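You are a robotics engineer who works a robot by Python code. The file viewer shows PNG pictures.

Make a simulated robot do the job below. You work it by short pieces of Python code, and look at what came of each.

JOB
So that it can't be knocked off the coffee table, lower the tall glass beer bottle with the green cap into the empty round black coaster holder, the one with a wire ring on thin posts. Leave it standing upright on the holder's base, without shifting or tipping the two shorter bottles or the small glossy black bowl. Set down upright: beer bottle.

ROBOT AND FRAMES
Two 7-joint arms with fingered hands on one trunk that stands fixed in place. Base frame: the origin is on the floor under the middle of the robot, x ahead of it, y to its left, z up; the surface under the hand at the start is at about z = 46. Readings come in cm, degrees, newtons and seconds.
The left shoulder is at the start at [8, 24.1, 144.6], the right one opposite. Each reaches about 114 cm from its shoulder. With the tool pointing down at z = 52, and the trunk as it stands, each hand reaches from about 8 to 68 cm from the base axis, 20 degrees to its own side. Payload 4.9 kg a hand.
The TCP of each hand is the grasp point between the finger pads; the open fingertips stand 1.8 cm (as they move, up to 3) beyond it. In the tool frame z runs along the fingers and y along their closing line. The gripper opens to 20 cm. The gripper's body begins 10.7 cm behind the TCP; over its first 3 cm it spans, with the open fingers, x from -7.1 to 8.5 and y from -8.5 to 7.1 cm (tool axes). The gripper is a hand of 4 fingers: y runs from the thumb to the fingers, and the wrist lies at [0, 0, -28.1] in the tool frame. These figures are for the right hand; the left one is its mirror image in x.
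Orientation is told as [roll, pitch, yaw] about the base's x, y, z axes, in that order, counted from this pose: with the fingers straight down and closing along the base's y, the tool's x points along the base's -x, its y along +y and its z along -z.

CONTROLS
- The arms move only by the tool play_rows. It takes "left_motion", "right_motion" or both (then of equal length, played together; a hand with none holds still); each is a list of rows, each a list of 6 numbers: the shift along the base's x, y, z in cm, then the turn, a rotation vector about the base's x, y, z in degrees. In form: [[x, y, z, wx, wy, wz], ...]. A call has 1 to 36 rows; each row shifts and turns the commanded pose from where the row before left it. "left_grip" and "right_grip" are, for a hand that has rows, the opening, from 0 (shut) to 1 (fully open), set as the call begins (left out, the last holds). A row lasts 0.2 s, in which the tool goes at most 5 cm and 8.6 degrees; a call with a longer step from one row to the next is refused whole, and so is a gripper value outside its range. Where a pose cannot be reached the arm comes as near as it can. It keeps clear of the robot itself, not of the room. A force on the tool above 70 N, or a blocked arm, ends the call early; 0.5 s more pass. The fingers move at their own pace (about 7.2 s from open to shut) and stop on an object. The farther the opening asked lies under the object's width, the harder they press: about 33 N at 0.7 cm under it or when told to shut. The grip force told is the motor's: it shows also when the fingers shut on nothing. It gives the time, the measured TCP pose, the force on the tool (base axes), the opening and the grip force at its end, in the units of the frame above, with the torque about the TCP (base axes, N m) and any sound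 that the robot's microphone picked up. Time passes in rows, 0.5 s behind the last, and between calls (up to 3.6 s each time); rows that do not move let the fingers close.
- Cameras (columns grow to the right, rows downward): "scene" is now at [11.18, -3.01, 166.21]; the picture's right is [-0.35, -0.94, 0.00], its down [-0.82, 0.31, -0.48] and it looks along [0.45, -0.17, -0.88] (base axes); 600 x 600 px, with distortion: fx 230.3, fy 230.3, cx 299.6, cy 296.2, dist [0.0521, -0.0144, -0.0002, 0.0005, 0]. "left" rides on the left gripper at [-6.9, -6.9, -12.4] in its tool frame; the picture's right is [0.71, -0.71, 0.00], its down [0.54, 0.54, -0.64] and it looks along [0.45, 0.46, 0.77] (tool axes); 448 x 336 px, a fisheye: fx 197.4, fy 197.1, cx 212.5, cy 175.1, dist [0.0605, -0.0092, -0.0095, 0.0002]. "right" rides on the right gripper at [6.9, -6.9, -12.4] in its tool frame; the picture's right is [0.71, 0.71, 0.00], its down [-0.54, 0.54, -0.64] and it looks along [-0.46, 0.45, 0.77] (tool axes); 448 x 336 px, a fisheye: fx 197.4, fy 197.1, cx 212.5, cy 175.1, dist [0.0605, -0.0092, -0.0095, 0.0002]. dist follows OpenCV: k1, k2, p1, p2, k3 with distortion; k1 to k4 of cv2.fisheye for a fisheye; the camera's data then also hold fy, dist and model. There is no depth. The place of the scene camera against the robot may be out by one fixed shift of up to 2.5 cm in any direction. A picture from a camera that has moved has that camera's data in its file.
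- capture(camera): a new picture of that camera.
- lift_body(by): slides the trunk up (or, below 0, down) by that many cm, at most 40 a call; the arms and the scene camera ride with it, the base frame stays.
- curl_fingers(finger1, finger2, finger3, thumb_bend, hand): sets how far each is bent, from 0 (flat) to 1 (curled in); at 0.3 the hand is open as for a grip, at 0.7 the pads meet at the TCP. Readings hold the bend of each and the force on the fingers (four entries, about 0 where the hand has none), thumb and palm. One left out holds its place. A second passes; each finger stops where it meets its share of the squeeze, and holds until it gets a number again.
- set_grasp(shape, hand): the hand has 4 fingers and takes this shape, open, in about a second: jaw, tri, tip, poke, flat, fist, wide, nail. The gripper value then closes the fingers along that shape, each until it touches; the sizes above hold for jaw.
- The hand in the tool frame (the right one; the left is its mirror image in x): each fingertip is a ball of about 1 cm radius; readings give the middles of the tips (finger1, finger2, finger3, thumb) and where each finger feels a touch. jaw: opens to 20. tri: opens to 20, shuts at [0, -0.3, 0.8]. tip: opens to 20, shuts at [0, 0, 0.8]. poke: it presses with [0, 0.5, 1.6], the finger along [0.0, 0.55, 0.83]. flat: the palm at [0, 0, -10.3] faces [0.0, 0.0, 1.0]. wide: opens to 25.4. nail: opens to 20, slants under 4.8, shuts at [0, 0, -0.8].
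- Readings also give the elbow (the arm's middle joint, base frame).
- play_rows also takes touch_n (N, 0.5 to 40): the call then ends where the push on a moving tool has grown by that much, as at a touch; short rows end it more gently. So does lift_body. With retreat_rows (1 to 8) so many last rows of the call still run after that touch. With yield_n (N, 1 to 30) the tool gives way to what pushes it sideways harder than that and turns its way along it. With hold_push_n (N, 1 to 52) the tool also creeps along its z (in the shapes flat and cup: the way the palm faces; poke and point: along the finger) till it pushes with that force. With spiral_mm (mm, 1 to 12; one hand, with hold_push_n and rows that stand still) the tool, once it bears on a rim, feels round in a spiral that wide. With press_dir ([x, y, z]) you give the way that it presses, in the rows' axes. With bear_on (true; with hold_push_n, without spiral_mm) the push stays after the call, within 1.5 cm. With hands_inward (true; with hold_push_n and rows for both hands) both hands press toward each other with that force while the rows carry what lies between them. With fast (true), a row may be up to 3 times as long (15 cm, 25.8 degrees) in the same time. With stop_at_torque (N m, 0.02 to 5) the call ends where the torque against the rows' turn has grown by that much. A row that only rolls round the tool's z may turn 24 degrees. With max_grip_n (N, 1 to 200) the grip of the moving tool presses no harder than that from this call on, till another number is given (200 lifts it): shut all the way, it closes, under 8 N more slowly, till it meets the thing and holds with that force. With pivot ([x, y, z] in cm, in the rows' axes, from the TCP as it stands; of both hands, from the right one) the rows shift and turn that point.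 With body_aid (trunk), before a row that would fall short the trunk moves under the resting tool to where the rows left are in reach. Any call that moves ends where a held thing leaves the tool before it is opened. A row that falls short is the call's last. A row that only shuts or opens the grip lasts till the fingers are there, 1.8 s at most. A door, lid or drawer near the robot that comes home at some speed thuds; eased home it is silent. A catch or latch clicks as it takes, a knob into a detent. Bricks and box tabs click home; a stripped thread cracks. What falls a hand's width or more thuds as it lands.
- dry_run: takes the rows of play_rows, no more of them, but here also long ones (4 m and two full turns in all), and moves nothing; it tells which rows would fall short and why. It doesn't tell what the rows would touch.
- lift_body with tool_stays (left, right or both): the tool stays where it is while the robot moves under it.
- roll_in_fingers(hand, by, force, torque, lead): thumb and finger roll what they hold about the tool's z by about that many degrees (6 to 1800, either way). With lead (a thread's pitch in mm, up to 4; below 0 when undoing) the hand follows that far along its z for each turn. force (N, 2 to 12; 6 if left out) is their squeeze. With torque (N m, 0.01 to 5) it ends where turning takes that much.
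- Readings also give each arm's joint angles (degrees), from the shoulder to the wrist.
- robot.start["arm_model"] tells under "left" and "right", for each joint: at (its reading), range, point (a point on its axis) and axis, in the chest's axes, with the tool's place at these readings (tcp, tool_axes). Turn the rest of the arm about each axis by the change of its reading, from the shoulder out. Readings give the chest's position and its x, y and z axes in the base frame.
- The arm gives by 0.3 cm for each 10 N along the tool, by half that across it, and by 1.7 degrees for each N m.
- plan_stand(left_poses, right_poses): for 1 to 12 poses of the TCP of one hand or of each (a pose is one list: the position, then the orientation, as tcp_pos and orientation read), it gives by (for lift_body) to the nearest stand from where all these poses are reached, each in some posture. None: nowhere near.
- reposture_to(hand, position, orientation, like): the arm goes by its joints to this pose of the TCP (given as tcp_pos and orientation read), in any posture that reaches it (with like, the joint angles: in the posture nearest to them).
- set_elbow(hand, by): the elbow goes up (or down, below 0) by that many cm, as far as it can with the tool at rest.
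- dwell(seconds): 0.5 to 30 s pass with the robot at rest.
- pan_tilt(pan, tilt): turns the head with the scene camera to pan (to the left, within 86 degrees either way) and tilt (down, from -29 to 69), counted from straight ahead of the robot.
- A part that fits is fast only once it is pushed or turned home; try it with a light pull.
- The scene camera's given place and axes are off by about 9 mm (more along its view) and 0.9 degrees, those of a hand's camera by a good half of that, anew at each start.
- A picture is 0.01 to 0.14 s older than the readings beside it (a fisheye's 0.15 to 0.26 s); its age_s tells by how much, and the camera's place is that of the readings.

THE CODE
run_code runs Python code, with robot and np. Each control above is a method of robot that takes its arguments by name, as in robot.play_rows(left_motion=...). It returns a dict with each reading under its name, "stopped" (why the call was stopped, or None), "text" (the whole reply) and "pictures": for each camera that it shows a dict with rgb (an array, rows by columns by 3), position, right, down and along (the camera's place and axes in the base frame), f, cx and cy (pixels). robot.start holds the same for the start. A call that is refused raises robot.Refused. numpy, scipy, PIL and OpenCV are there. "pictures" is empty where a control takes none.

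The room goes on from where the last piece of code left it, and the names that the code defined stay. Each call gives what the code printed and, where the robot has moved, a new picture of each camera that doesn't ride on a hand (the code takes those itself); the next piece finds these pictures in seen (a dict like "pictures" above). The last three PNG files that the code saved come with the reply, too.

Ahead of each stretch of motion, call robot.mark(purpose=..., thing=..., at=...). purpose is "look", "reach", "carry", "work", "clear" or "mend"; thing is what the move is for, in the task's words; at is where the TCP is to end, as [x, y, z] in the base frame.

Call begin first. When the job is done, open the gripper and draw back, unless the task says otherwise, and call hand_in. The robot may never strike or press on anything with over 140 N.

Request:
begin()

```text
The code runs in /workdir/runs/start0.
clock: 0.0
left_tcp_pos: [40.36, 5.7, 81.81]
left_orientation: [0.0, 0.2, 0.0]
left_contact_force: [-1.7, -0.2, -0.4]
left_moment: [0.01, 0.03, -0.01]
left_finger_gap: 19.99
left_finger_force: 0.1
left_shape: jaw
left_bend: [0.3, 0.3, 0.3, 0.3]
left_finger forces: [0.1, 0.0, 0.0, 0.0, 0.0, 0.0]
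left_fingertips: [[-11.03, 0.05, 0.78], [-0.01, 11.06, 0.84], [11.0, -0.03, 0.82], [-0.02, -11.05, 0.79]]
left_joint angles: [-11.5, -9.9, -16.1, 119.2, -2.9, -109.7, 116.4]
left_elbow: [4.05, 23.76, 99.87]
right_tcp_pos: [50.24, -30.41, 85.02]
right_orientation: [0.0, 0.1, -0.1]
right_contact_force: [0.2, 0.5, -0.2]
right_moment: [-0.01, 0.0, 0.0]
right_finger_gap: 20.02
right_finger_force: 0.1
right_shape: jaw
right_bend: [0.3, 0.3, 0.3, 0.3]
right_finger forces: [0.0, 0.1, 0.1, 0.0, 0.0, 0.0]
right_fingertips: [[10.88, -0.09, 0.85], [-0.01, 10.86, 0.85], [-10.91, -0.02, 0.76], [-0.04, -11.05, 0.8]]
right_joint angles: [-1.8, -1.2, 10.2, 115.7, 0.2, -114.5, -98.3]
right_elbow: [11.09, -24.87, 99.59]
trunk travel left (down, up): [-46.4, 37.6]
chest position: [0.42, -0.01, 144.66]
chest axes: [[1.0, 0.0, -0.0022], [0.0, 1.0, 0.0006], [0.0022, -0.0006, 1.0]]
head pan, tilt: [-20.4, 61.3]
at 0 s; pictures: scene
```

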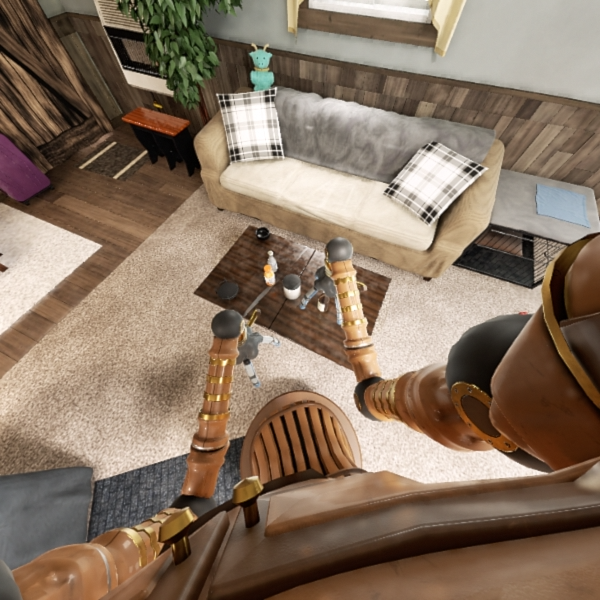

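```python
from PIL import Image
import cv2
print(robot.start.keys())
print(robot.start['arm_model'])
p=robot.capture(camera='scene')['pictures']['scene']
print({k:v for k,v in p.items() if k!='rgb'})
S0=p
Image.fromarray(p['rgb']).crop((180,200,410,400)).resize((1150,1000),Image.LANCZOS).save('s.png')
L0=robot.capture(camera='left')['pictures']['left']; R0=robot.capture(camera='right')['pictures']['right']
for n,q in (('l',L0),('r',R0)):
    print({k:v for k,v in q.items() if k!='rgb'})
    Image.fromarray(q['rgb']).resize((1344,1008),Image.LANCZOS).save(n+'.png')
```

```text
dict_keys(['stopped', 'text', 'clock', 'left_tcp_pos', 'left_orientation', 'left_contact_force', 'left_moment', 'left_finger_gap', 'left_finger_force', 'left_shape', 'left_bend', 'left_finger forces', 'left_fingertips', 'left_joint angles', 'left_elbow', 'right_tcp_pos', 'right_orientation', 'right_contact_force', 'right_moment', 'right_finger_gap', 'right_finger_force', 'right_shape', 'right_bend', 'right_finger forces', 'right_fingertips', 'right_joint angles', 'right_elbow', 'trunk travel left (down, up)', 'chest position', 'chest axes', 'head pan, tilt', 'pictures', 'arm_model'])
{'left': {'at': [-11.49, -9.85, -16.07, 119.25, -2.91, -109.7, 116.35], 'range': [[-107.0, 107.0], [-66.0, 124.0], [-147.0, 147.0], [2.0, 147.0], [-164.0, 164.0], [-115.0, 115.0], [-172.0, 172.0]], 'point': [[7.66, 24.18, 11.05], [7.69, 24.18, 0.02], [5.47, 24.63, -13.21], [3.9, 23.77, -44.73], [16.2, 17.44, -44.13], [39.85, 5.72, -34.59], [39.87, 5.71, -41.59]], 'axis': [[-0.0022, 0.0006, 1.0], [-0.1992, -0.98, 0.0001], [0.1655, -0.0335, 0.9856], [-0.4589, -0.8873, 0.0469], [-0.8425, 0.4178, -0.34], [-0.4439, -0.8961, -0.0009], [-0.0032, 0.0006, 1.0]], 'slides': [False, False, False, False, False, False, False], 'tcp':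 [39.94, 5.7, -62.66], 'tool_axes': [[-1.0, 0.0001, -0.0032], [0.0001, 1.0, -0.0006], [0.0032, -0.0006, -1.0]]}, 'right': {'at': [-1.84, -1.23, 10.21, 115.74, 0.23, -114.46, -98.28], 'range': [[-107.0, 107.0], [-66.0, 124.0], [-147.0, 147.0], [2.0, 147.0], [-164.0, 164.0], [-115.0, 115.0], [-172.0, 172.0]], 'point': [[7.66, -24.0, 11.08], [7.69, -24.01, 0.04], [7.43, -24.03, -13.37], [10.92, -24.67, -44.74], [24.51, -26.66, -43.0], [49.75, -30.33, -31.28], [49.78, -30.33, -38.28]], 'axis': [[0.0022, -0.0006, -1.0], [0.032, -0.9995, 0.0006], [-0.0192, -0.0013, -0.9998], [-0.1456, -0.9893, 0.0041], [0.8994, -0.1306, 0.4172], [-0.1439, -0.9896, 0.0004], [0.0034, -0.0009, -1.0]], 'slides': [False, False, False, False, False, False, False], 'tcp': [49.85, -30.35, -59.36], 'tool_axes': [[-1.0, -0.0001, -0.0034], [-0.0001, 1.0, -0.0009], [0.0034, -0.0009, -1.0]]}}
{'position': array([ 11.18,  -3.01, 166.21]), 'right': array([-3.491e-01, -9.371e-01,  2.000e-04]), 'down': array([-0.8228,  0.3064, -0.4786]), 'along': array([ 0.4484, -0.1672, -0.8781]), 'f': 230.3, 'cx': 299.6, 'cy': 296.2, 'fy': 230.3, 'dist': array([ 0.0521, -0.0144, -0.0002,  0.0005,  0.    ]), 'model': 'radial', 'age_s': 0.029}
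{'position': array([47.35, -1.36, 94.25]), 'right': array([-0.7068, -0.7075,  0.0009]), 'down': array([-0.5416,  0.5419,  0.6427]), 'along': array([-0.4552,  0.4537, -0.7661]), 'f': 197.4, 'cx': 212.5, 'cy': 175.1, 'fy': 197.1, 'dist': array([ 0.0605, -0.0092, -0.0095,  0.0002]), 'model': 'fisheye', 'age_s': 0.242}
{'position': array([ 43.17, -37.26,  97.5 ]), 'right': array([-7.065e-01,  7.077e-01, -4.000e-04]), 'down': array([0.542 , 0.5415, 0.6426]), 'along': array([ 0.4551,  0.4538, -0.7662]), 'f': 197.4, 'cx': 212.5, 'cy': 175.1, 'fy': 197.1, 'dist': array([ 0.0605, -0.0092, -0.0095,  0.0002]), 'model': 'fisheye', 'age_s': 0.17}
at 0 s; pictures: s.png, l.png, r.png
```

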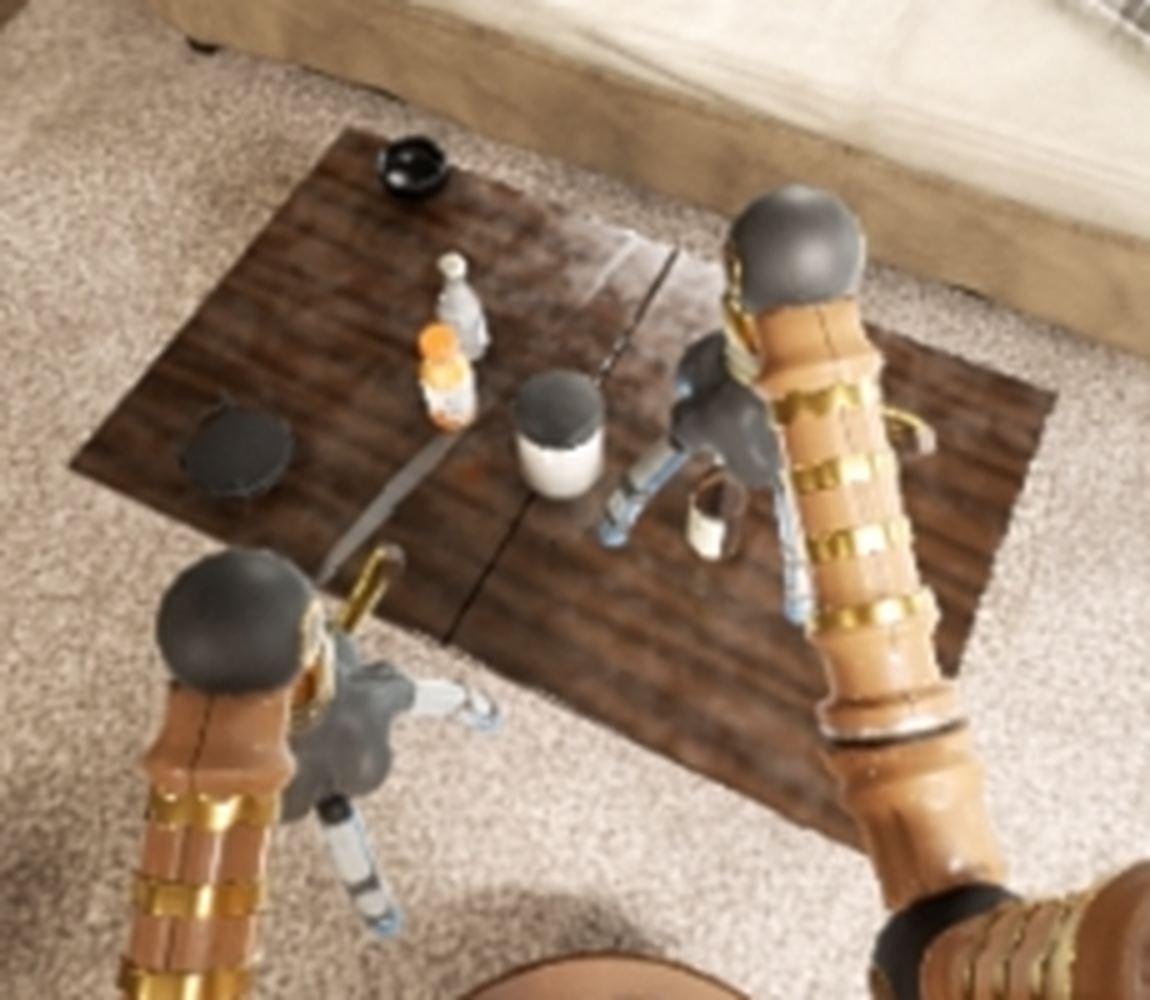

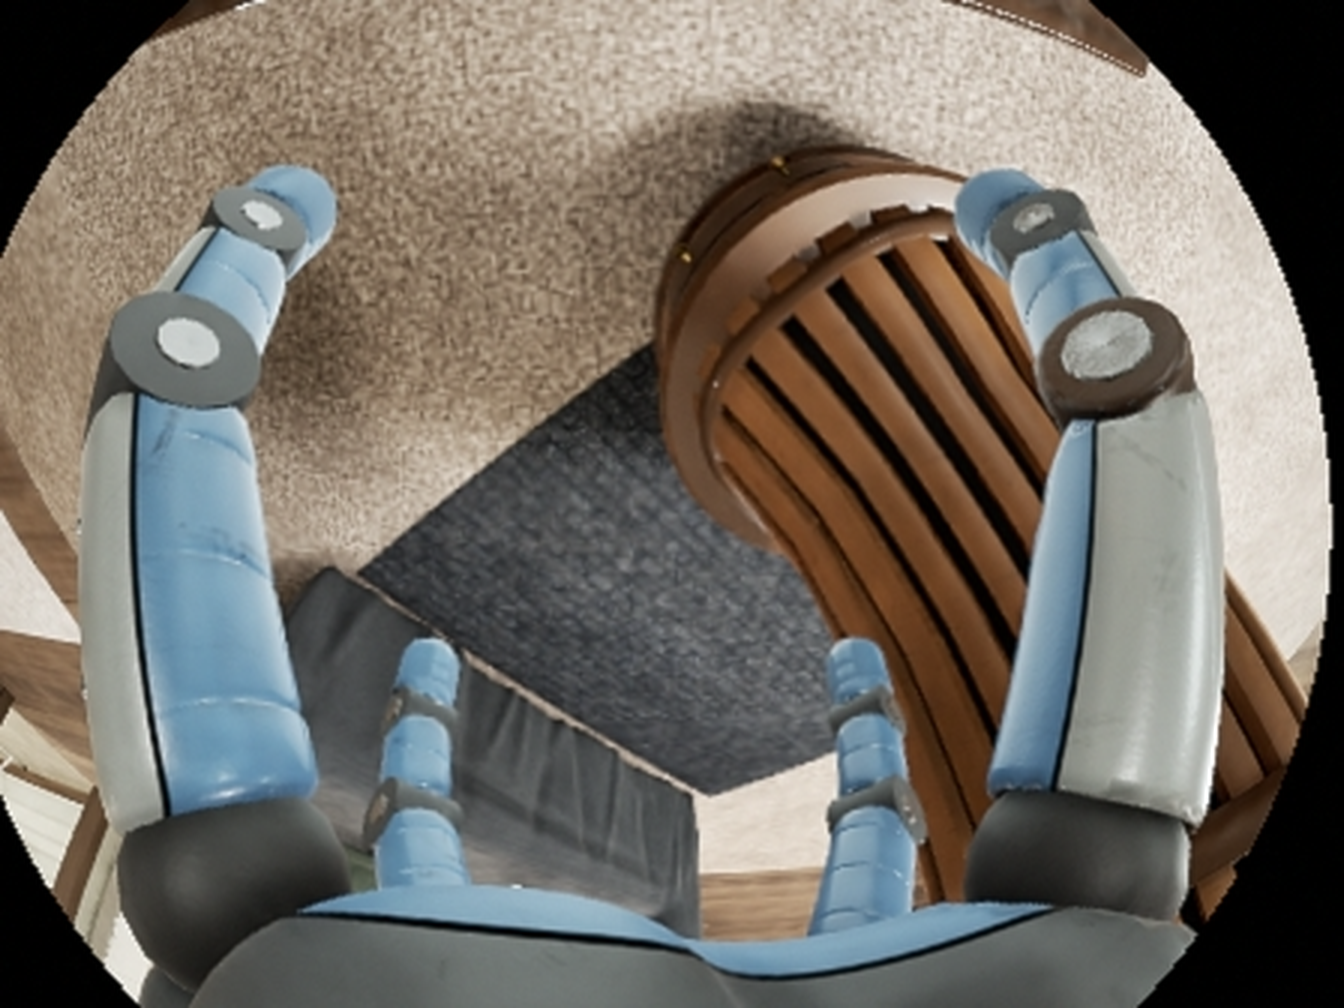

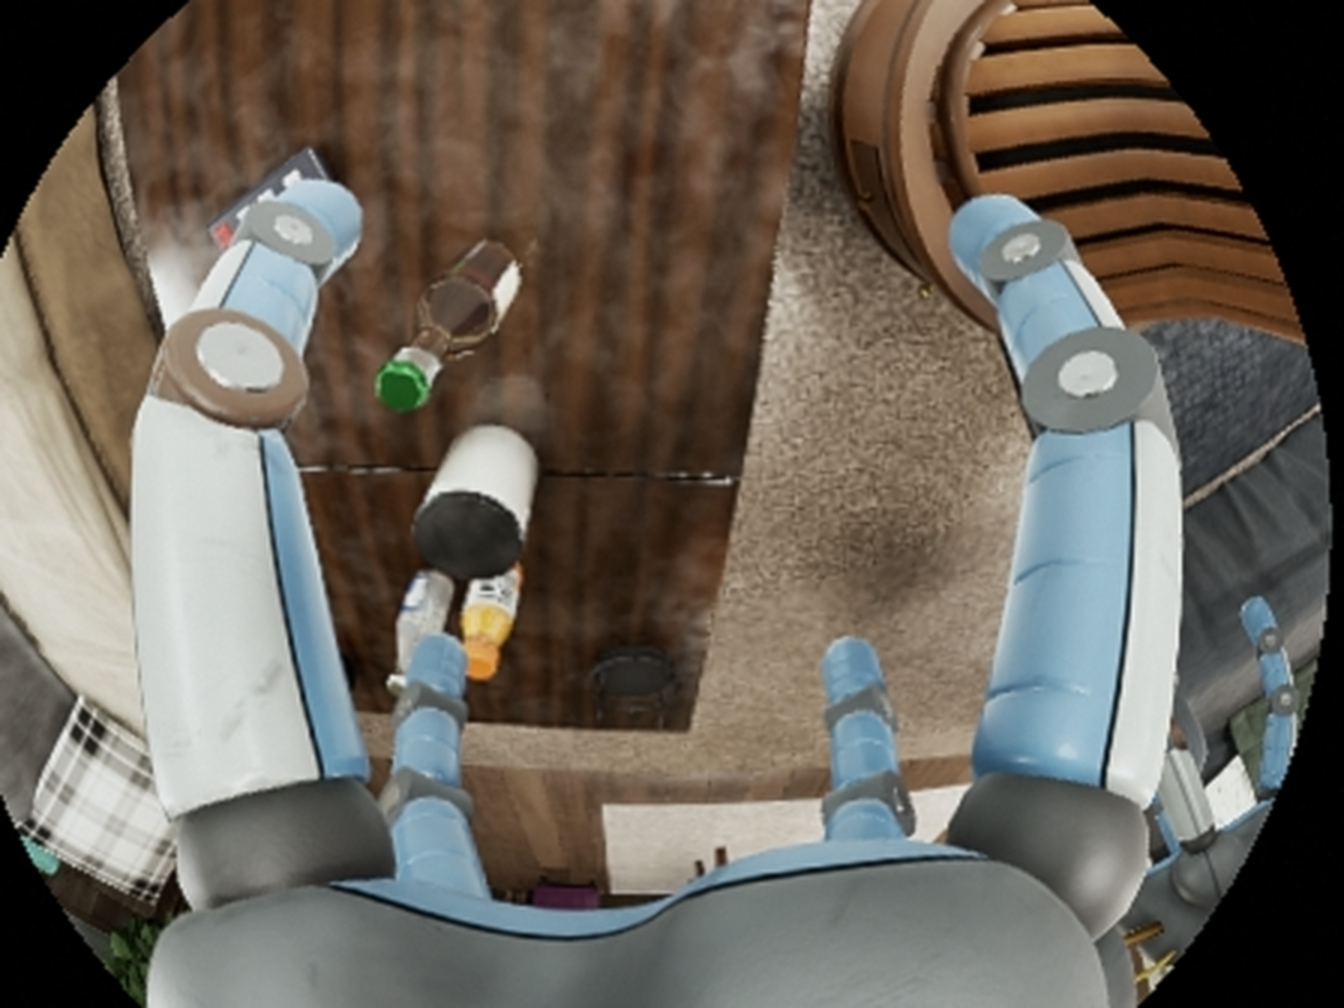

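```python
def K(p): return np.array([[p['f'],0,p['cx']],[0,p['fy'],p['cy']],[0,0,1.]])
def RM(p): return np.stack([p['right'],p['down'],p['along']],1)
def ray(p,u,v):
    pt=np.array([[[u,v]]],float)
    if p['model']=='fisheye': n=cv2.fisheye.undistortPoints(pt,K(p),np.array(p['dist'],float))[0,0]
    else: n=cv2.undistortPoints(pt,K(p),np.array(p['dist'],float))[0,0]
    d=RM(p)@np.array([n[0],n[1],1]); return d/np.linalg.norm(d)
def onz(p,u,v,z):
    d=ray(p,u,v); o=np.array(p['position']); return o+d*(z-o[2])/d[2]
def proj(p,X):
    X=np.atleast_2d(np.array(X,float)); c=(X-p['position'])@RM(p)
    if p['model']=='fisheye':
        r=np.hypot(c[:,0],c[:,1]); th=np.arctan2(r,c[:,2]); k=p['dist']
        td=th*(1+k[0]*th**2+k[1]*th**4+k[2]*th**6+k[3]*th**8)
        return np.stack([p['f']*td*c[:,0]/r+p['cx'],p['fy']*td*c[:,1]/r+p['cy']],1)
    return cv2.projectPoints(c,np.zeros(3),np.zeros(3),K(p),np.array(p['dist'],float))[0][:,0]
def tri(*obs):
    A=np.zeros((3,3));b=np.zeros(3)
    for p,u,v in obs:
        d=ray(p,u,v);M=np.eye(3)-np.outer(d,d);A+=M;b+=M@p['position']
    X=np.linalg.solve(A,b)
    return X,[np.linalg.norm((np.eye(3)-np.outer(ray(p,u,v),ray(p,u,v)))@(X-p['position'])) for p,u,v in obs]
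def crop(p,box,s,name,gamma=1):
    a=(255*(p['rgb']/255.)**gamma).astype(np.uint8)
    Image.fromarray(a).crop(box).resize((int((box[2]-box[0])*s),int((box[3]-box[1])*s)),Image.BICUBIC).save(name)
np.set_printoptions(precision=2,suppress=True)
sc=lambda x,y:(180+x/5-.5,200+y/5-.5)
rc=lambda x,y:(x/3-.5,y/3-.5)
print('jar top',tri((S0,*sc(559,408)),(R0,*rc(467,533))))
print('orange cap',tri((S0,*sc(438,338)),(R0,*rc(481,666))))
print('white cap',tri((S0,*sc(452,263)),(R0,*rc(396,684))))
print('corner',tri((S0,*sc(70,466)),(R0,*rc(690,731))))
print('seam',tri((S0,*sc(446,643)),(R0,*rc(738,481))))
print('holder',tri((S0,*sc(240,450)),(R0,*rc(636,672))))
print('beer base',onz(S0,*sc(712,535),46),onz(R0,*rc(490,272),46))
for z in (66,68,70,72): print('beer cap',onz(R0,*rc(402,386),z))
crop(R0,(110,65,190,145),12,'a.png',.8)
crop(R0,(185,205,245,255),16,'b.png',.6)
crop(S0,(205,268,255,312),20,'c.png',.6)
```

```text
jar top (array([ 79.12, -23.4 ,  55.8 ]), [np.float64(0.7466025688439685), np.float64(0.7466025688439679)])
orange cap (array([ 90.24, -13.07,  59.95]), [np.float64(0.8523316105934138), np.float64(0.852331610593422)])
white cap (array([ 99.74, -18.  ,  60.57]), [np.float64(1.223137213855573), np.float64(1.2231372138555694)])
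corner (array([99.34, 32.54, 44.48]), [np.float64(1.2941097667539756), np.float64(1.294109766753975)])
seam (array([61.41, -2.86, 44.18]), [np.float64(0.8763889004987926), np.float64(0.8763889004987978)])
holder (array([93.35, 13.04, 45.3 ]), [np.float64(0.7763383573706046), np.float64(0.7763383573706041)])
beer base [ 61.68 -35.64  46.  ] [ 62.3  -36.69  46.  ]
beer cap [ 64.15 -36.74  66.  ]
beer cap [ 62.82 -36.78  68.  ]
beer cap [ 61.49 -36.81  70.  ]
beer cap [ 60.15 -36.84  72.  ]
at 0 s; pictures: a.png, b.png, c.png
```

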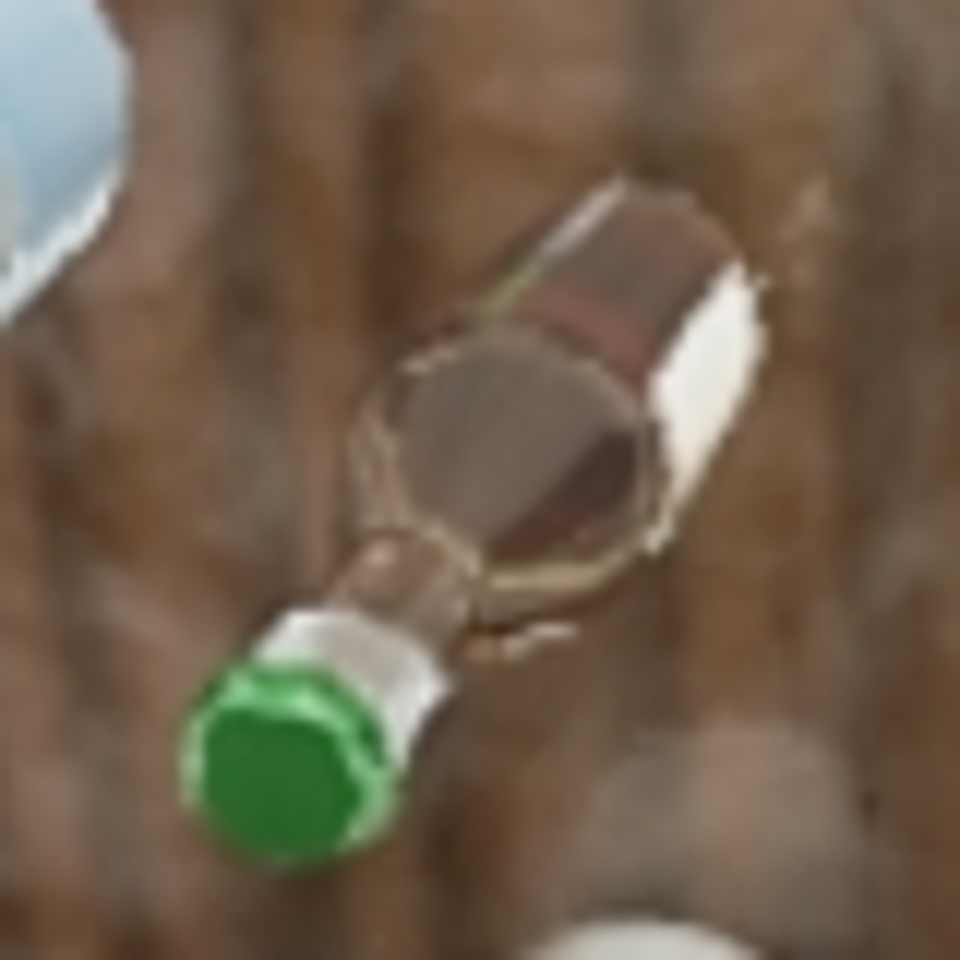

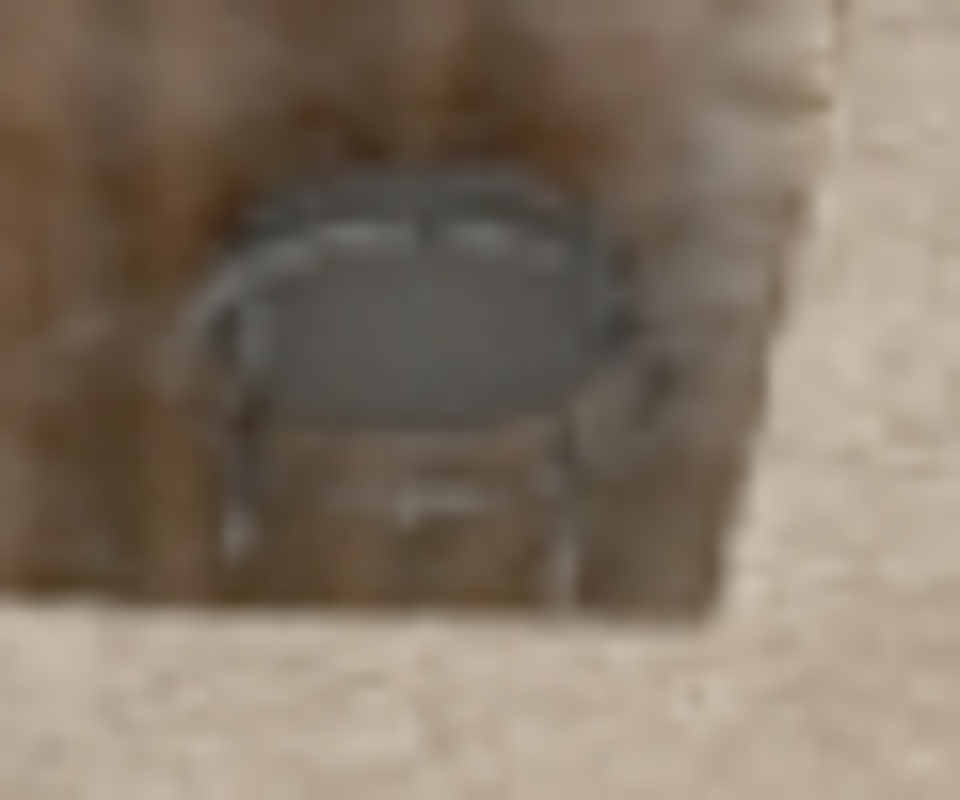

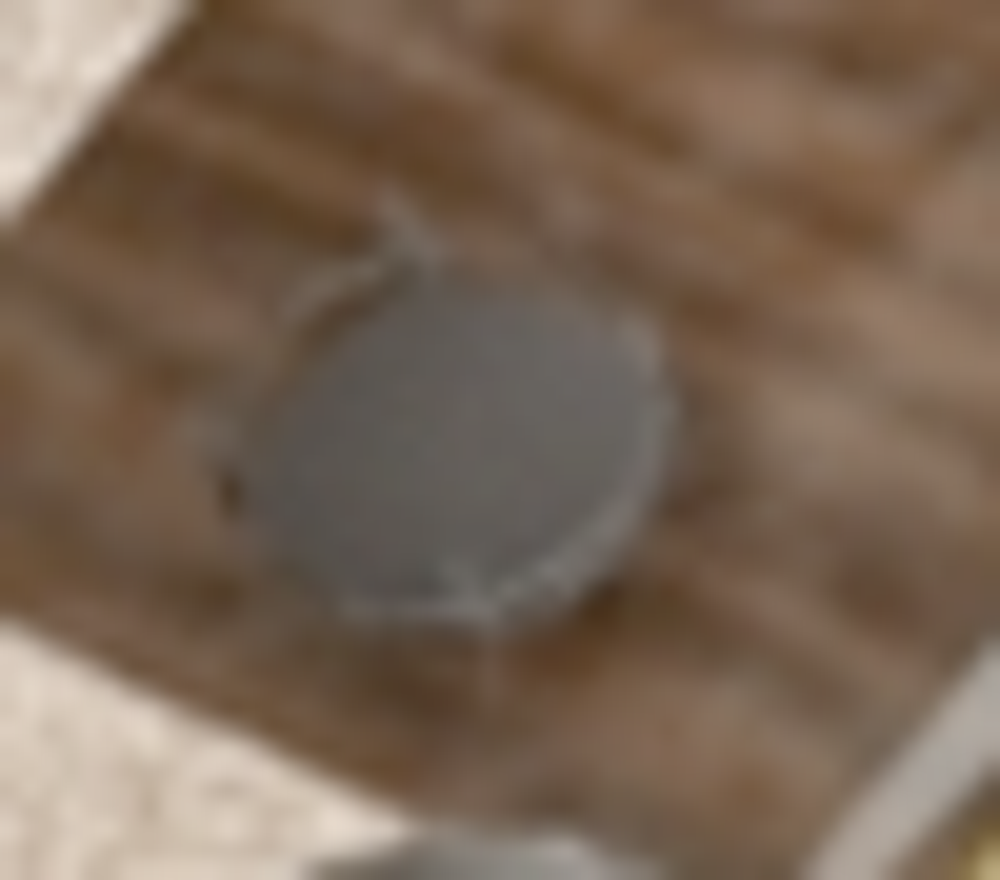

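```python
from scipy.spatial.transform import Rotation as Rot
bc=lambda x,y:(185+x/16-.5,205+y/16-.5)
cc=lambda x,y:(205+x/20-.5,268+y/20-.5)
for z in (46,47,48):
    print(z,'R',[onz(R0,*bc(*q),z)[:2] for q in [(420,168),(420,430),(225,300),(630,300)]])
    print(z,'S',[onz(S0,*cc(*q),z)[:2] for q in [(490,280),(440,630),(240,480),(685,420)]])
for z in (49,50,51): print('ring',z,[onz(R0,*bc(*q),z)[:2] for q in [(420,228),(420,500),(175,360),(665,380)]])
print('post',tri((R0,*bc(562,600)),(S0,*cc(205,420))), tri((R0,*bc(235,550)),(S0,*cc(570,205))),tri((R0,*bc(235,550)),(S0,*cc(390,200))),tri((R0,*bc(562,600)),(S0,*cc(390,200))))
# finger geometry (thumb: base x = tcp x)
tcp=np.array(robot.start['right_tcp_pos'])
for q,off in [((237,355),1.3),((290,230),1.1),((325,213),0),((245,850),0)]:
    d=ray(R0,*rc(*q));o=R0['position'];X=o+d*(tcp[0]-off-o[0])/d[0];print(X-tcp)
R_0=np.diag([-1.,1,-1])
def ori(R): return Rot.from_matrix(R@R_0.T).as_euler('xyz',degrees=True)
def Rof(o): return Rot.from_euler('xyz',o,degrees=True).as_matrix()@R_0
def Rg(head,tilt,roll): return Rot.from_euler('ZYZ',[head,-tilt,roll],degrees=True).as_matrix()@R_0
for tilt in (30,45,60,70,80,90):
  for roll in (45,-135,135):
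    poses=[[62.3,-36.7,61,*ori(Rg(0,tilt,roll))],[92.5,13,62,*ori(Rg(35,tilt,roll))],[92.5,13,74,*ori(Rg(35,tilt,roll))]]
    r=robot.plan_stand(right_poses=[list(map(float,p)) for p in poses]);print(tilt,roll,r['text'])
```

```text
46 R [array([89.62,  8.05]), array([98.34, 16.64]), array([97.59,  8.4 ]), array([89.74, 16.23])]
46 S [array([97.28, 11.07]), array([85.8 , 15.02]), array([92.88, 19.51]), array([90.34,  6.67])]
47 R [array([88.72,  7.17]), array([97.27, 15.6 ]), array([96.53,  7.51]), array([88.83, 15.19])]
47 S [array([96.56, 10.96]), array([85.18, 14.87]), array([92.21, 19.33]), array([89.68,  6.59])]
48 R [array([87.82,  6.29]), array([96.2 , 14.55]), array([95.47,  6.63]), array([87.93, 14.15])]
48 S [array([95.85, 10.84]), array([84.56, 14.72]), array([91.53, 19.14]), array([89.02,  6.51])]
ring 49 [array([88.64,  7.11]), array([97.66, 16.  ]), array([97.39,  6.63]), array([88.84, 16.47])]
ring 50 [array([87.7,  6.2]), array([96.54, 14.9 ]), array([96.27,  5.73]), array([87.9 , 15.36])]
ring 51 [array([86.77,  5.28]), array([95.42, 13.8 ]), array([95.15,  4.82]), array([86.96, 14.25])]
post (array([92.89, 18.53, 52.11]), [np.float64(1.6151262615138167), np.float64(1.615126261513836)]) (array([93.36,  6.86, 55.73]), [np.float64(1.1892339305747373), np.float64(1.189233930574771)]) (array([99.35, 12.22, 50.66]), [np.float64(1.4144355334356453), np.float64(1.4144355334356609)]) (array([90.23, 11.97, 58.25]), [np.float64(1.5187720252115926), np.float64(1.5187720252116073)])
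[-1.3  -8.93  5.67]
[ -1.1  -10.44   1.52]
[  0.   -11.1   -2.35]
[ 0.   -5.71 10.91]
30 45 by: -40.0
30 -135 by: -40.0
30 135 by: -40.0
45 45 by: -40.0
45 -135 by: -40.0
45 135 by: -40.0
60 45 by: -40.0
60 -135 by: -40.0
60 135 by: -40.0
70 45 by: -40.0
70 -135 by: -40.0
70 135 by: -40.0
80 45 by: -40.0
80 -135 by: -40.0
80 135 by: -40.0
90 45 by: -40.0
90 -135 by: -40.0
90 135 by: -40.0
at 0 s; pictures: scene
```

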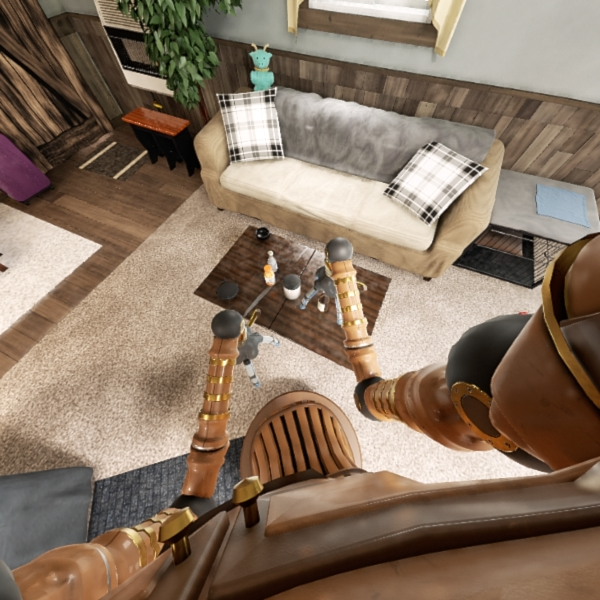

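```python
from scipy.spatial.transform import Slerp
def rows_from(P,Rs):
    out=[]
    for i in range(1,len(P)):
        w=Rot.from_matrix(Rs[i]@Rs[i-1].T).as_rotvec(degrees=True)
        out.append([float(x) for x in (*(P[i]-P[i-1]),*w)])
    return out
def ease(n,a=0.25):
    t=(np.arange(n)+.5)/n; v=np.minimum(1,np.minimum(t,1-t)/a); s=np.r_[0,np.cumsum(v)]; return s/s[-1]
def bez(C,s):
    from math import comb
    C=np.array(C,float);n=len(C)-1
    return sum(comb(n,i)*np.outer((1-s)**(n-i)*s**i,C[i]) for i in range(n+1))
def path(C,Ra,Rb,n,a=.25):
    s=ease(n,a);u=np.linspace(0,1,400);B=bez(C,u);L=np.r_[0,np.cumsum(np.linalg.norm(np.diff(B,axis=0),axis=1))]
    P=bez(C,np.interp(s*L[-1],L,u))
    Rs=Slerp([0,1],Rot.from_matrix([Ra,Rb]))(np.clip(s,0,1)).as_matrix()
    return P,Rs
p0=np.array(robot.start['right_tcp_pos']);Ra=Rof(robot.start['right_orientation'])
B=np.array([62.3,-36.7]);hd=-13;T=86
f=np.array([np.cos(np.radians(hd)),np.sin(np.radians(hd)),0])
pre=np.r_[B,64.5]-9*f
P,Rs=path([p0,[48,-33.5,70],pre],Ra,Rg(hd,T,45),16,.2)
rows1=rows_from(P,Rs);print(np.array(rows1))
print(robot.dry_run(right_motion=rows1)['text'])
for p_,R_ in zip(P,Rs):
    tips=p_+np.array([[11,0,.8],[0,11,.8],[-11,0,.8],[0,-11,.8]])@R_.T
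    print(p_,round(min(np.hypot(np.linalg.norm(t[:2]-B),max(0,t[2]-70)) for t in tips),1),p_+R_@[0,0,-28.1])
# emulate trunk lower by 32
D=32
PP=[p0,pre,pre+[0,0,D],np.r_[B,64+D],np.r_[B,76+D],np.array([70,-10,76+D]),np.array([92.5,13,76+D]),np.array([93.5,13,61+D])]
RR=[Ra]+[Rg(hd,T,45)]*4+[Rg(12,T,45),Rg(25,T,45),Rg(25,T,45)]
print(robot.dry_run(right_motion=rows_from(PP,RR))['text'])
print('ottoman',onz(S0,92,468,40),onz(S0,90,540,40),'pedestal',onz(S0,270,400,10),onz(S0,275,410,25))
```

```text
[[-0.04 -0.05 -0.26 -0.51 -0.93  0.31]
 [-0.11 -0.16 -0.78 -1.54 -2.78  0.94]
 [-0.16 -0.27 -1.3  -2.57 -4.64  1.57]
 [-0.17 -0.34 -1.67 -3.29 -5.94  2.02]
 [-0.11 -0.34 -1.67 -3.29 -5.94  2.02]
 [-0.05 -0.35 -1.67 -3.29 -5.94  2.02]
 [ 0.01 -0.35 -1.67 -3.29 -5.94  2.02]
 [ 0.1  -0.35 -1.67 -3.29 -5.94  2.02]
 [ 0.19 -0.35 -1.66 -3.29 -5.94  2.02]
 [ 0.31 -0.34 -1.65 -3.29 -5.94  2.02]
 [ 0.44 -0.34 -1.62 -3.29 -5.94  2.02]
 [ 0.61 -0.33 -1.56 -3.29 -5.94  2.02]
 [ 0.8  -0.31 -1.48 -3.29 -5.94  2.02]
 [ 0.77 -0.23 -1.07 -2.57 -4.64  1.57]
 [ 0.52 -0.13 -0.59 -1.54 -2.78  0.94]
 [ 0.18 -0.04 -0.19 -0.51 -0.93  0.31]]
every row is in reach
right fingertips at the last pose, as now bent (base frame): [[52.0, -42.3, 56.8], [55.4, -27.2, 56.8], [56.4, -27.5, 72.2], [53.0, -42.6, 72.3]]
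[ 50.24 -30.41  85.02] 15.6 [ 50.29 -30.41 113.12]
[ 50.2  -30.46  84.76] 15.5 [ 49.8  -30.21 112.86]
[ 50.09 -30.62  83.98] 15.3 [ 48.31 -29.63 112.01]
[ 49.93 -30.89  82.68] 14.9 [ 45.85 -28.73 110.4 ]
[ 49.77 -31.23  81.02] 14.5 [ 42.74 -27.69 107.99]
[ 49.65 -31.58  79.34] 14.1 [ 39.74 -26.82 105.2 ]
[ 49.6  -31.93  77.67] 13.6 [ 36.89 -26.11 102.05]
[ 49.61 -32.27  76.  ] 13.2 [ 34.25 -25.6   98.56]
[ 49.71 -32.62  74.32] 12.8 [ 31.87 -25.3   94.76]
[ 49.9  -32.96  72.66] 12.5 [ 29.8 -25.2  90.7]
[ 50.21 -33.31  71.01] 12.1 [ 28.09 -25.33  86.4 ]
[ 50.65 -33.64  69.4 ] 11.8 [ 26.81 -25.67  81.94]
[ 51.26 -33.97  67.83] 11.5 [ 25.99 -26.23  77.38]
[ 52.05 -34.28  66.35] 11.3 [ 25.69 -26.99  72.79]
[ 52.82 -34.51  65.28] 11.2 [ 25.84 -27.71  69.24]
[ 53.35 -34.64  64.69] 11.2 [ 26.1  -28.2   67.15]
[ 53.53 -34.68  64.5 ] 11.1 [ 26.22 -28.37  66.46]
every row is in reach
right fingertips at the last pose, as now bent (base frame): [[96.9, 6.1, 85.3], [90.4, 20.1, 85.3], [91.3, 20.6, 100.7], [97.9, 6.5, 100.8]]
ottoman [27.85 86.27 40.  ] [ 3.71 85.83 40.  ] pedestal [29.17  9.7  10.  ] [21.78  7.34 25.  ]
at 0 s; pictures: scene
```

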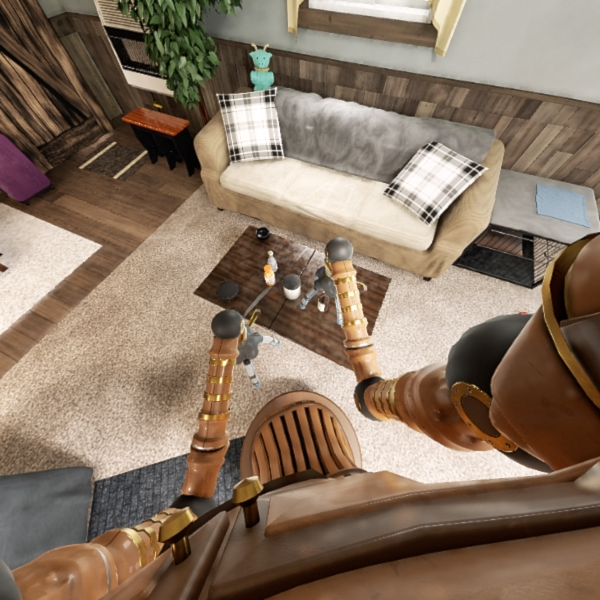

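```python
def show(r,side='right'):
    print('stopped:',r['stopped'])
    print('\n'.join(l for l in r['text'].split('\n') if not l.startswith('left' if side=='right' else 'xx')))
robot.mark(purpose='reach',thing='beer bottle',at=[62.3,-36.7,64.0])
r=robot.play_rows(right_motion=rows1,right_grip=0.6);show(r)
cmdP=P[-1].copy();cmdR=Rs[-1].copy()
R1=robot.capture(camera='right')['pictures']['right'];S1=robot.capture(camera='scene')['pictures']['scene']
crop(R1,(0,0,448,336),3,'r.png');crop(S1,(180,200,410,400),5,'s.png')
```

```text
stopped: None
clock: 6.3
right_tcp_pos: [53.35, -34.62, 64.56]
right_orientation: [-84.2, -45.1, 73.0]
right_contact_force: [0.3, -0.9, 0.3]
right_moment: [0.02, 0.02, -0.01]
right_finger_gap: 11.91
right_finger_force: 0.2
right_shape: jaw
right_bend: [0.46, 0.46, 0.46, 0.46]
right_finger forces: [0.0, 0.0, 0.1, 0.0, 0.0, 0.0]
right_fingertips: [[6.88, 0.05, 0.83], [0.05, 6.97, 0.79], [-6.86, 0.02, 0.82], [-0.03, -6.91, 0.8]]
right_joint angles: [-66.0, -20.7, 30.6, 55.1, -117.7, -56.5, 18.9]
right_elbow: [4.97, -36.44, 101.21]
right joints allow a turn about the tool's z of: [150.0, -200.0]
trunk travel left (down, up): [-46.4, 37.6]
chest position: [0.23, -0.12, 144.52]
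chest axes: [[1.0, 0.0, -0.0016], [0.0, 1.0, 0.0009], [0.0016, -0.0009, 1.0]]
head pan, tilt: [-20.4, 61.3]
at 6 s; pictures: scene, r.png, s.png
```

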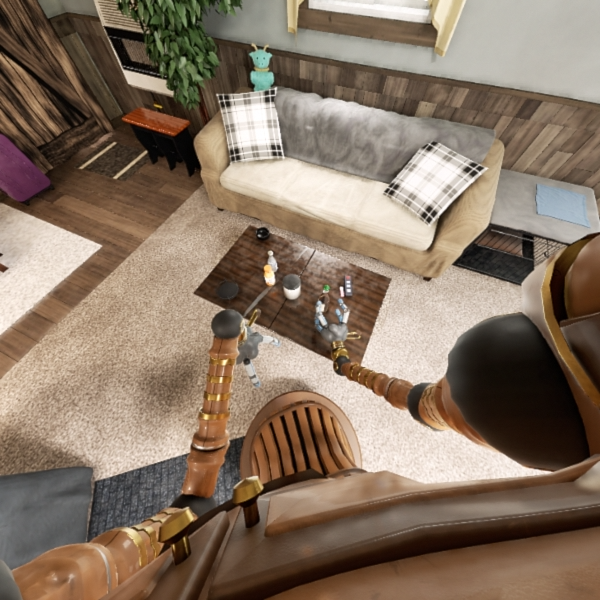

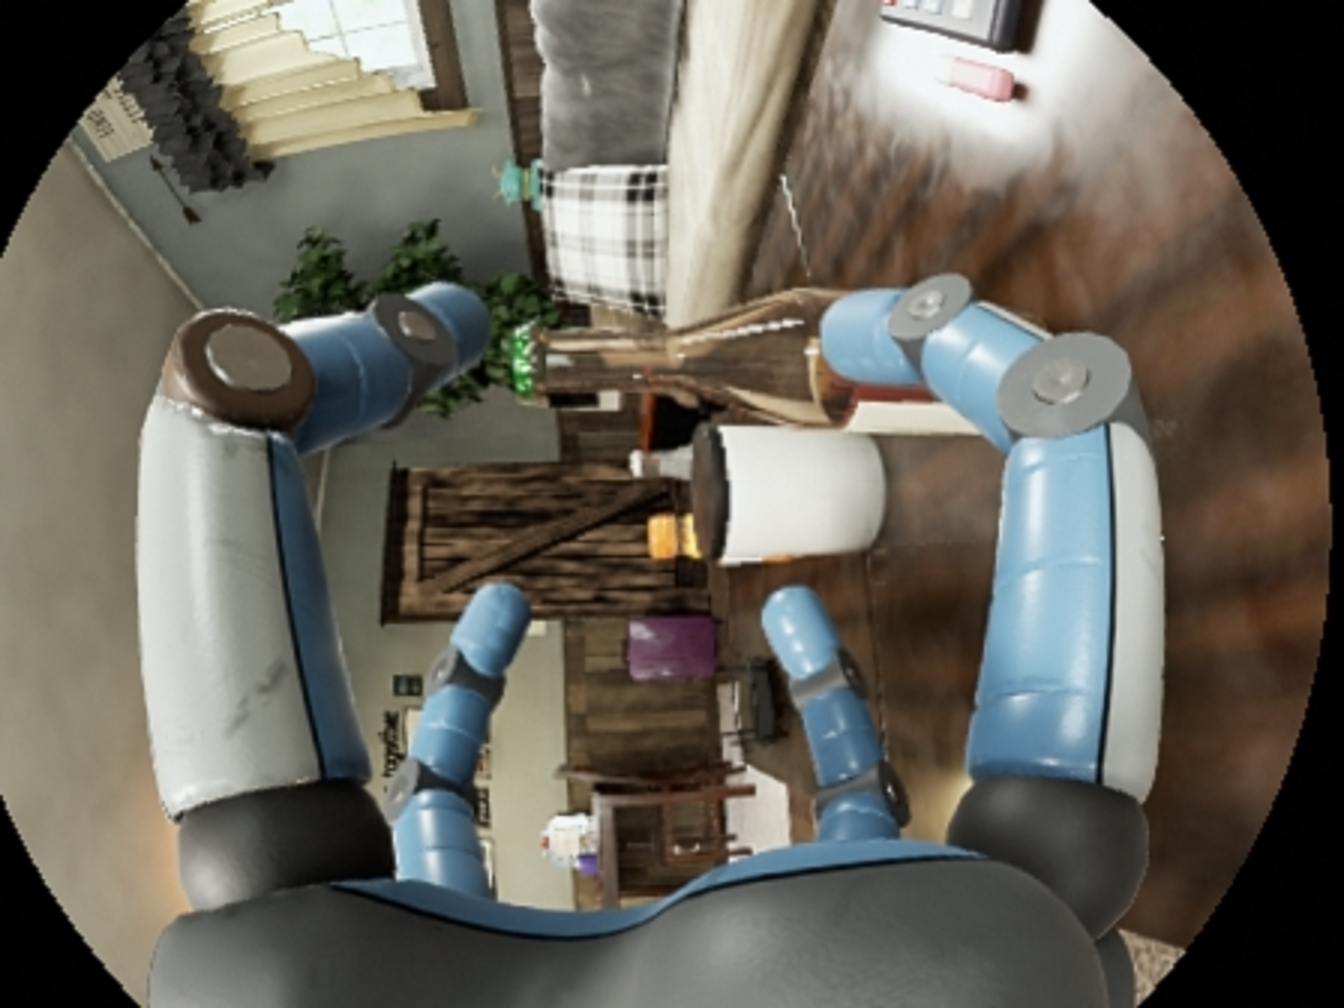

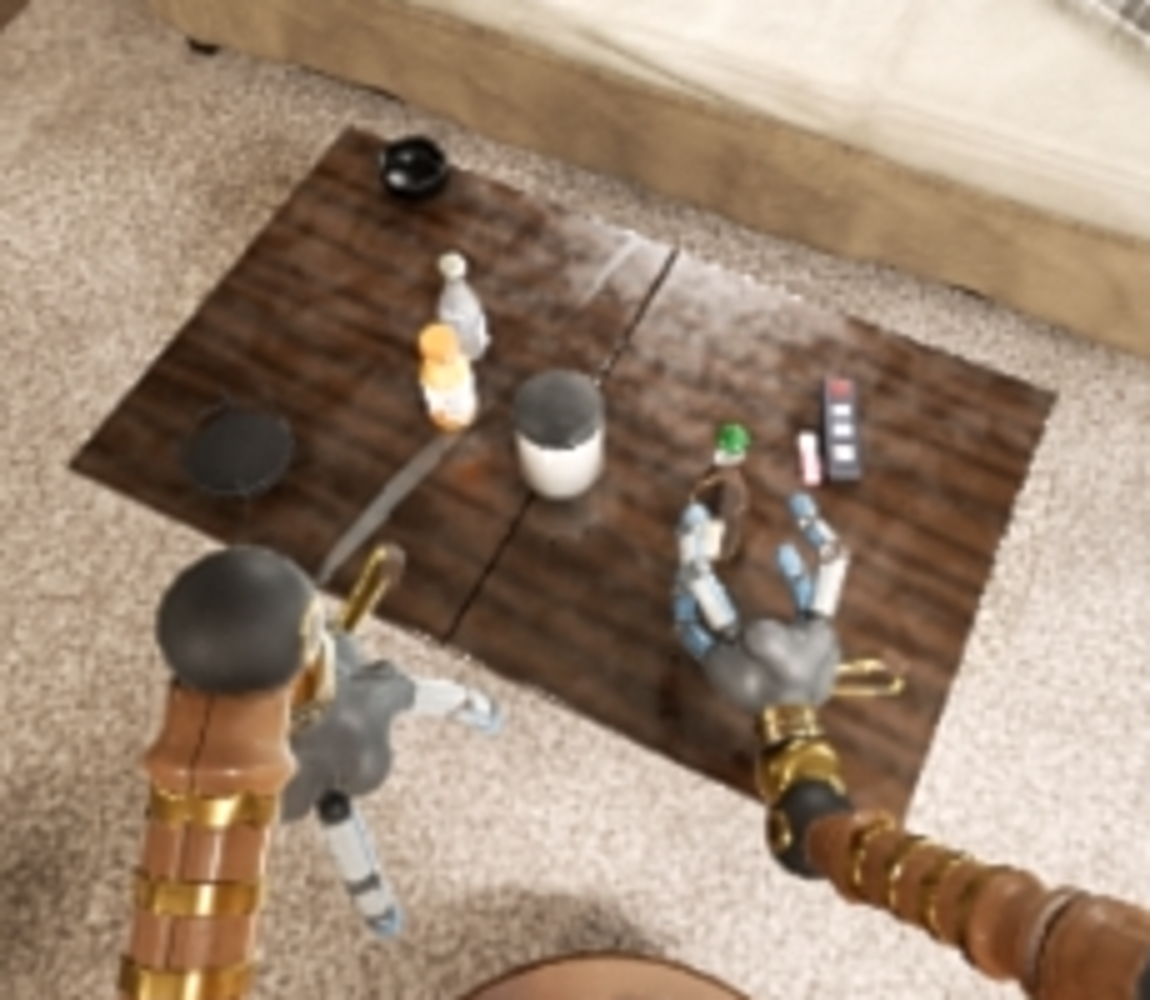

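```python
def avg(cam,n=6):
    ps=[robot.capture(camera=cam)['pictures'][cam] for _ in range(n)]
    q=dict(ps[-1]);q['rgb']=np.mean([x['rgb'] for x in ps],0).astype(np.uint8);return q
crop(R1,(160,85,340,160),8,'a.png',.8)
crop(R1,(228,208,272,256),20,'b.png',.6)
ac=lambda x,y:(110+x/12-.5,65+y/12-.5)
X,e=tri((R0,*ac(280,782)),(R1,*rc(513,360)));print('cap top',X,e)
print(tri((R0,*ac(280,782)),(R1,*rc(513,360)),(S1,*sc(734,438))))
print('jar top',tri((R0,*rc(467,535)),(R1,*rc(704,492))))
print('orange',tri((R0,*rc(481,668)),(R1,*rc(650,536))))
print('corner',tri((R0,*rc(690,731)),(R1,*rc(786,785))))
print('holder',tri((R0,*bc(425,305)),(R1,*rc(760,700))))
print({k:v for k,v in R1.items() if k!='rgb'})
Rm=Rof(r['right_orientation']);tips=np.array(r['right_tcp_pos'])+np.array(r['right_fingertips'])@Rm.T
print((proj(R1,tips)+.5)*3);print((proj(S1,tips)+.5-[180,200])*5)
```

```text
cap top [ 62.59 -36.92  68.9 ] [np.float64(0.202067019361216), np.float64(0.20206701936122148)]
(array([ 62.01, -36.62,  68.63]), [np.float64(0.6008020810621518), np.float64(0.6452199512755884), np.float64(1.0626848886770588)])
jar top (array([ 77.88, -24.22,  58.41]), [np.float64(0.08197814508212573), np.float64(0.08197814508212524)])
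orange (array([ 89.95, -14.08,  61.38]), [np.float64(0.17983414861114916), np.float64(0.17983414861115687)])
corner (array([107.04,  44.73,  36.42]), [np.float64(2.9235810692364046), np.float64(2.923581069236421)])
holder (array([92.18, 11.  , 47.57]), [np.float64(0.1647145183469125), np.float64(0.16471451834690184)])
{'position': array([ 39.14, -41.48,  65.46]), 'right': array([-0.07,  0.02, -1.  ]), 'down': array([-0.45,  0.89,  0.05]), 'along': array([ 0.89,  0.46, -0.05]), 'f': 197.4, 'cx': 212.5, 'cy': 175.1, 'fy': 197.1, 'dist': array([ 0.06, -0.01, -0.01,  0.  ]), 'model': 'fisheye', 'age_s': 0.187}
[[844.96 334.21]
 [787.36 610.63]
 [497.09 609.78]
 [435.86 333.29]]
[[791.08 538.42]
 [697.59 550.08]
 [704.57 499.08]
 [805.27 487.26]]
at 6 s; pictures: a.png, b.png
```

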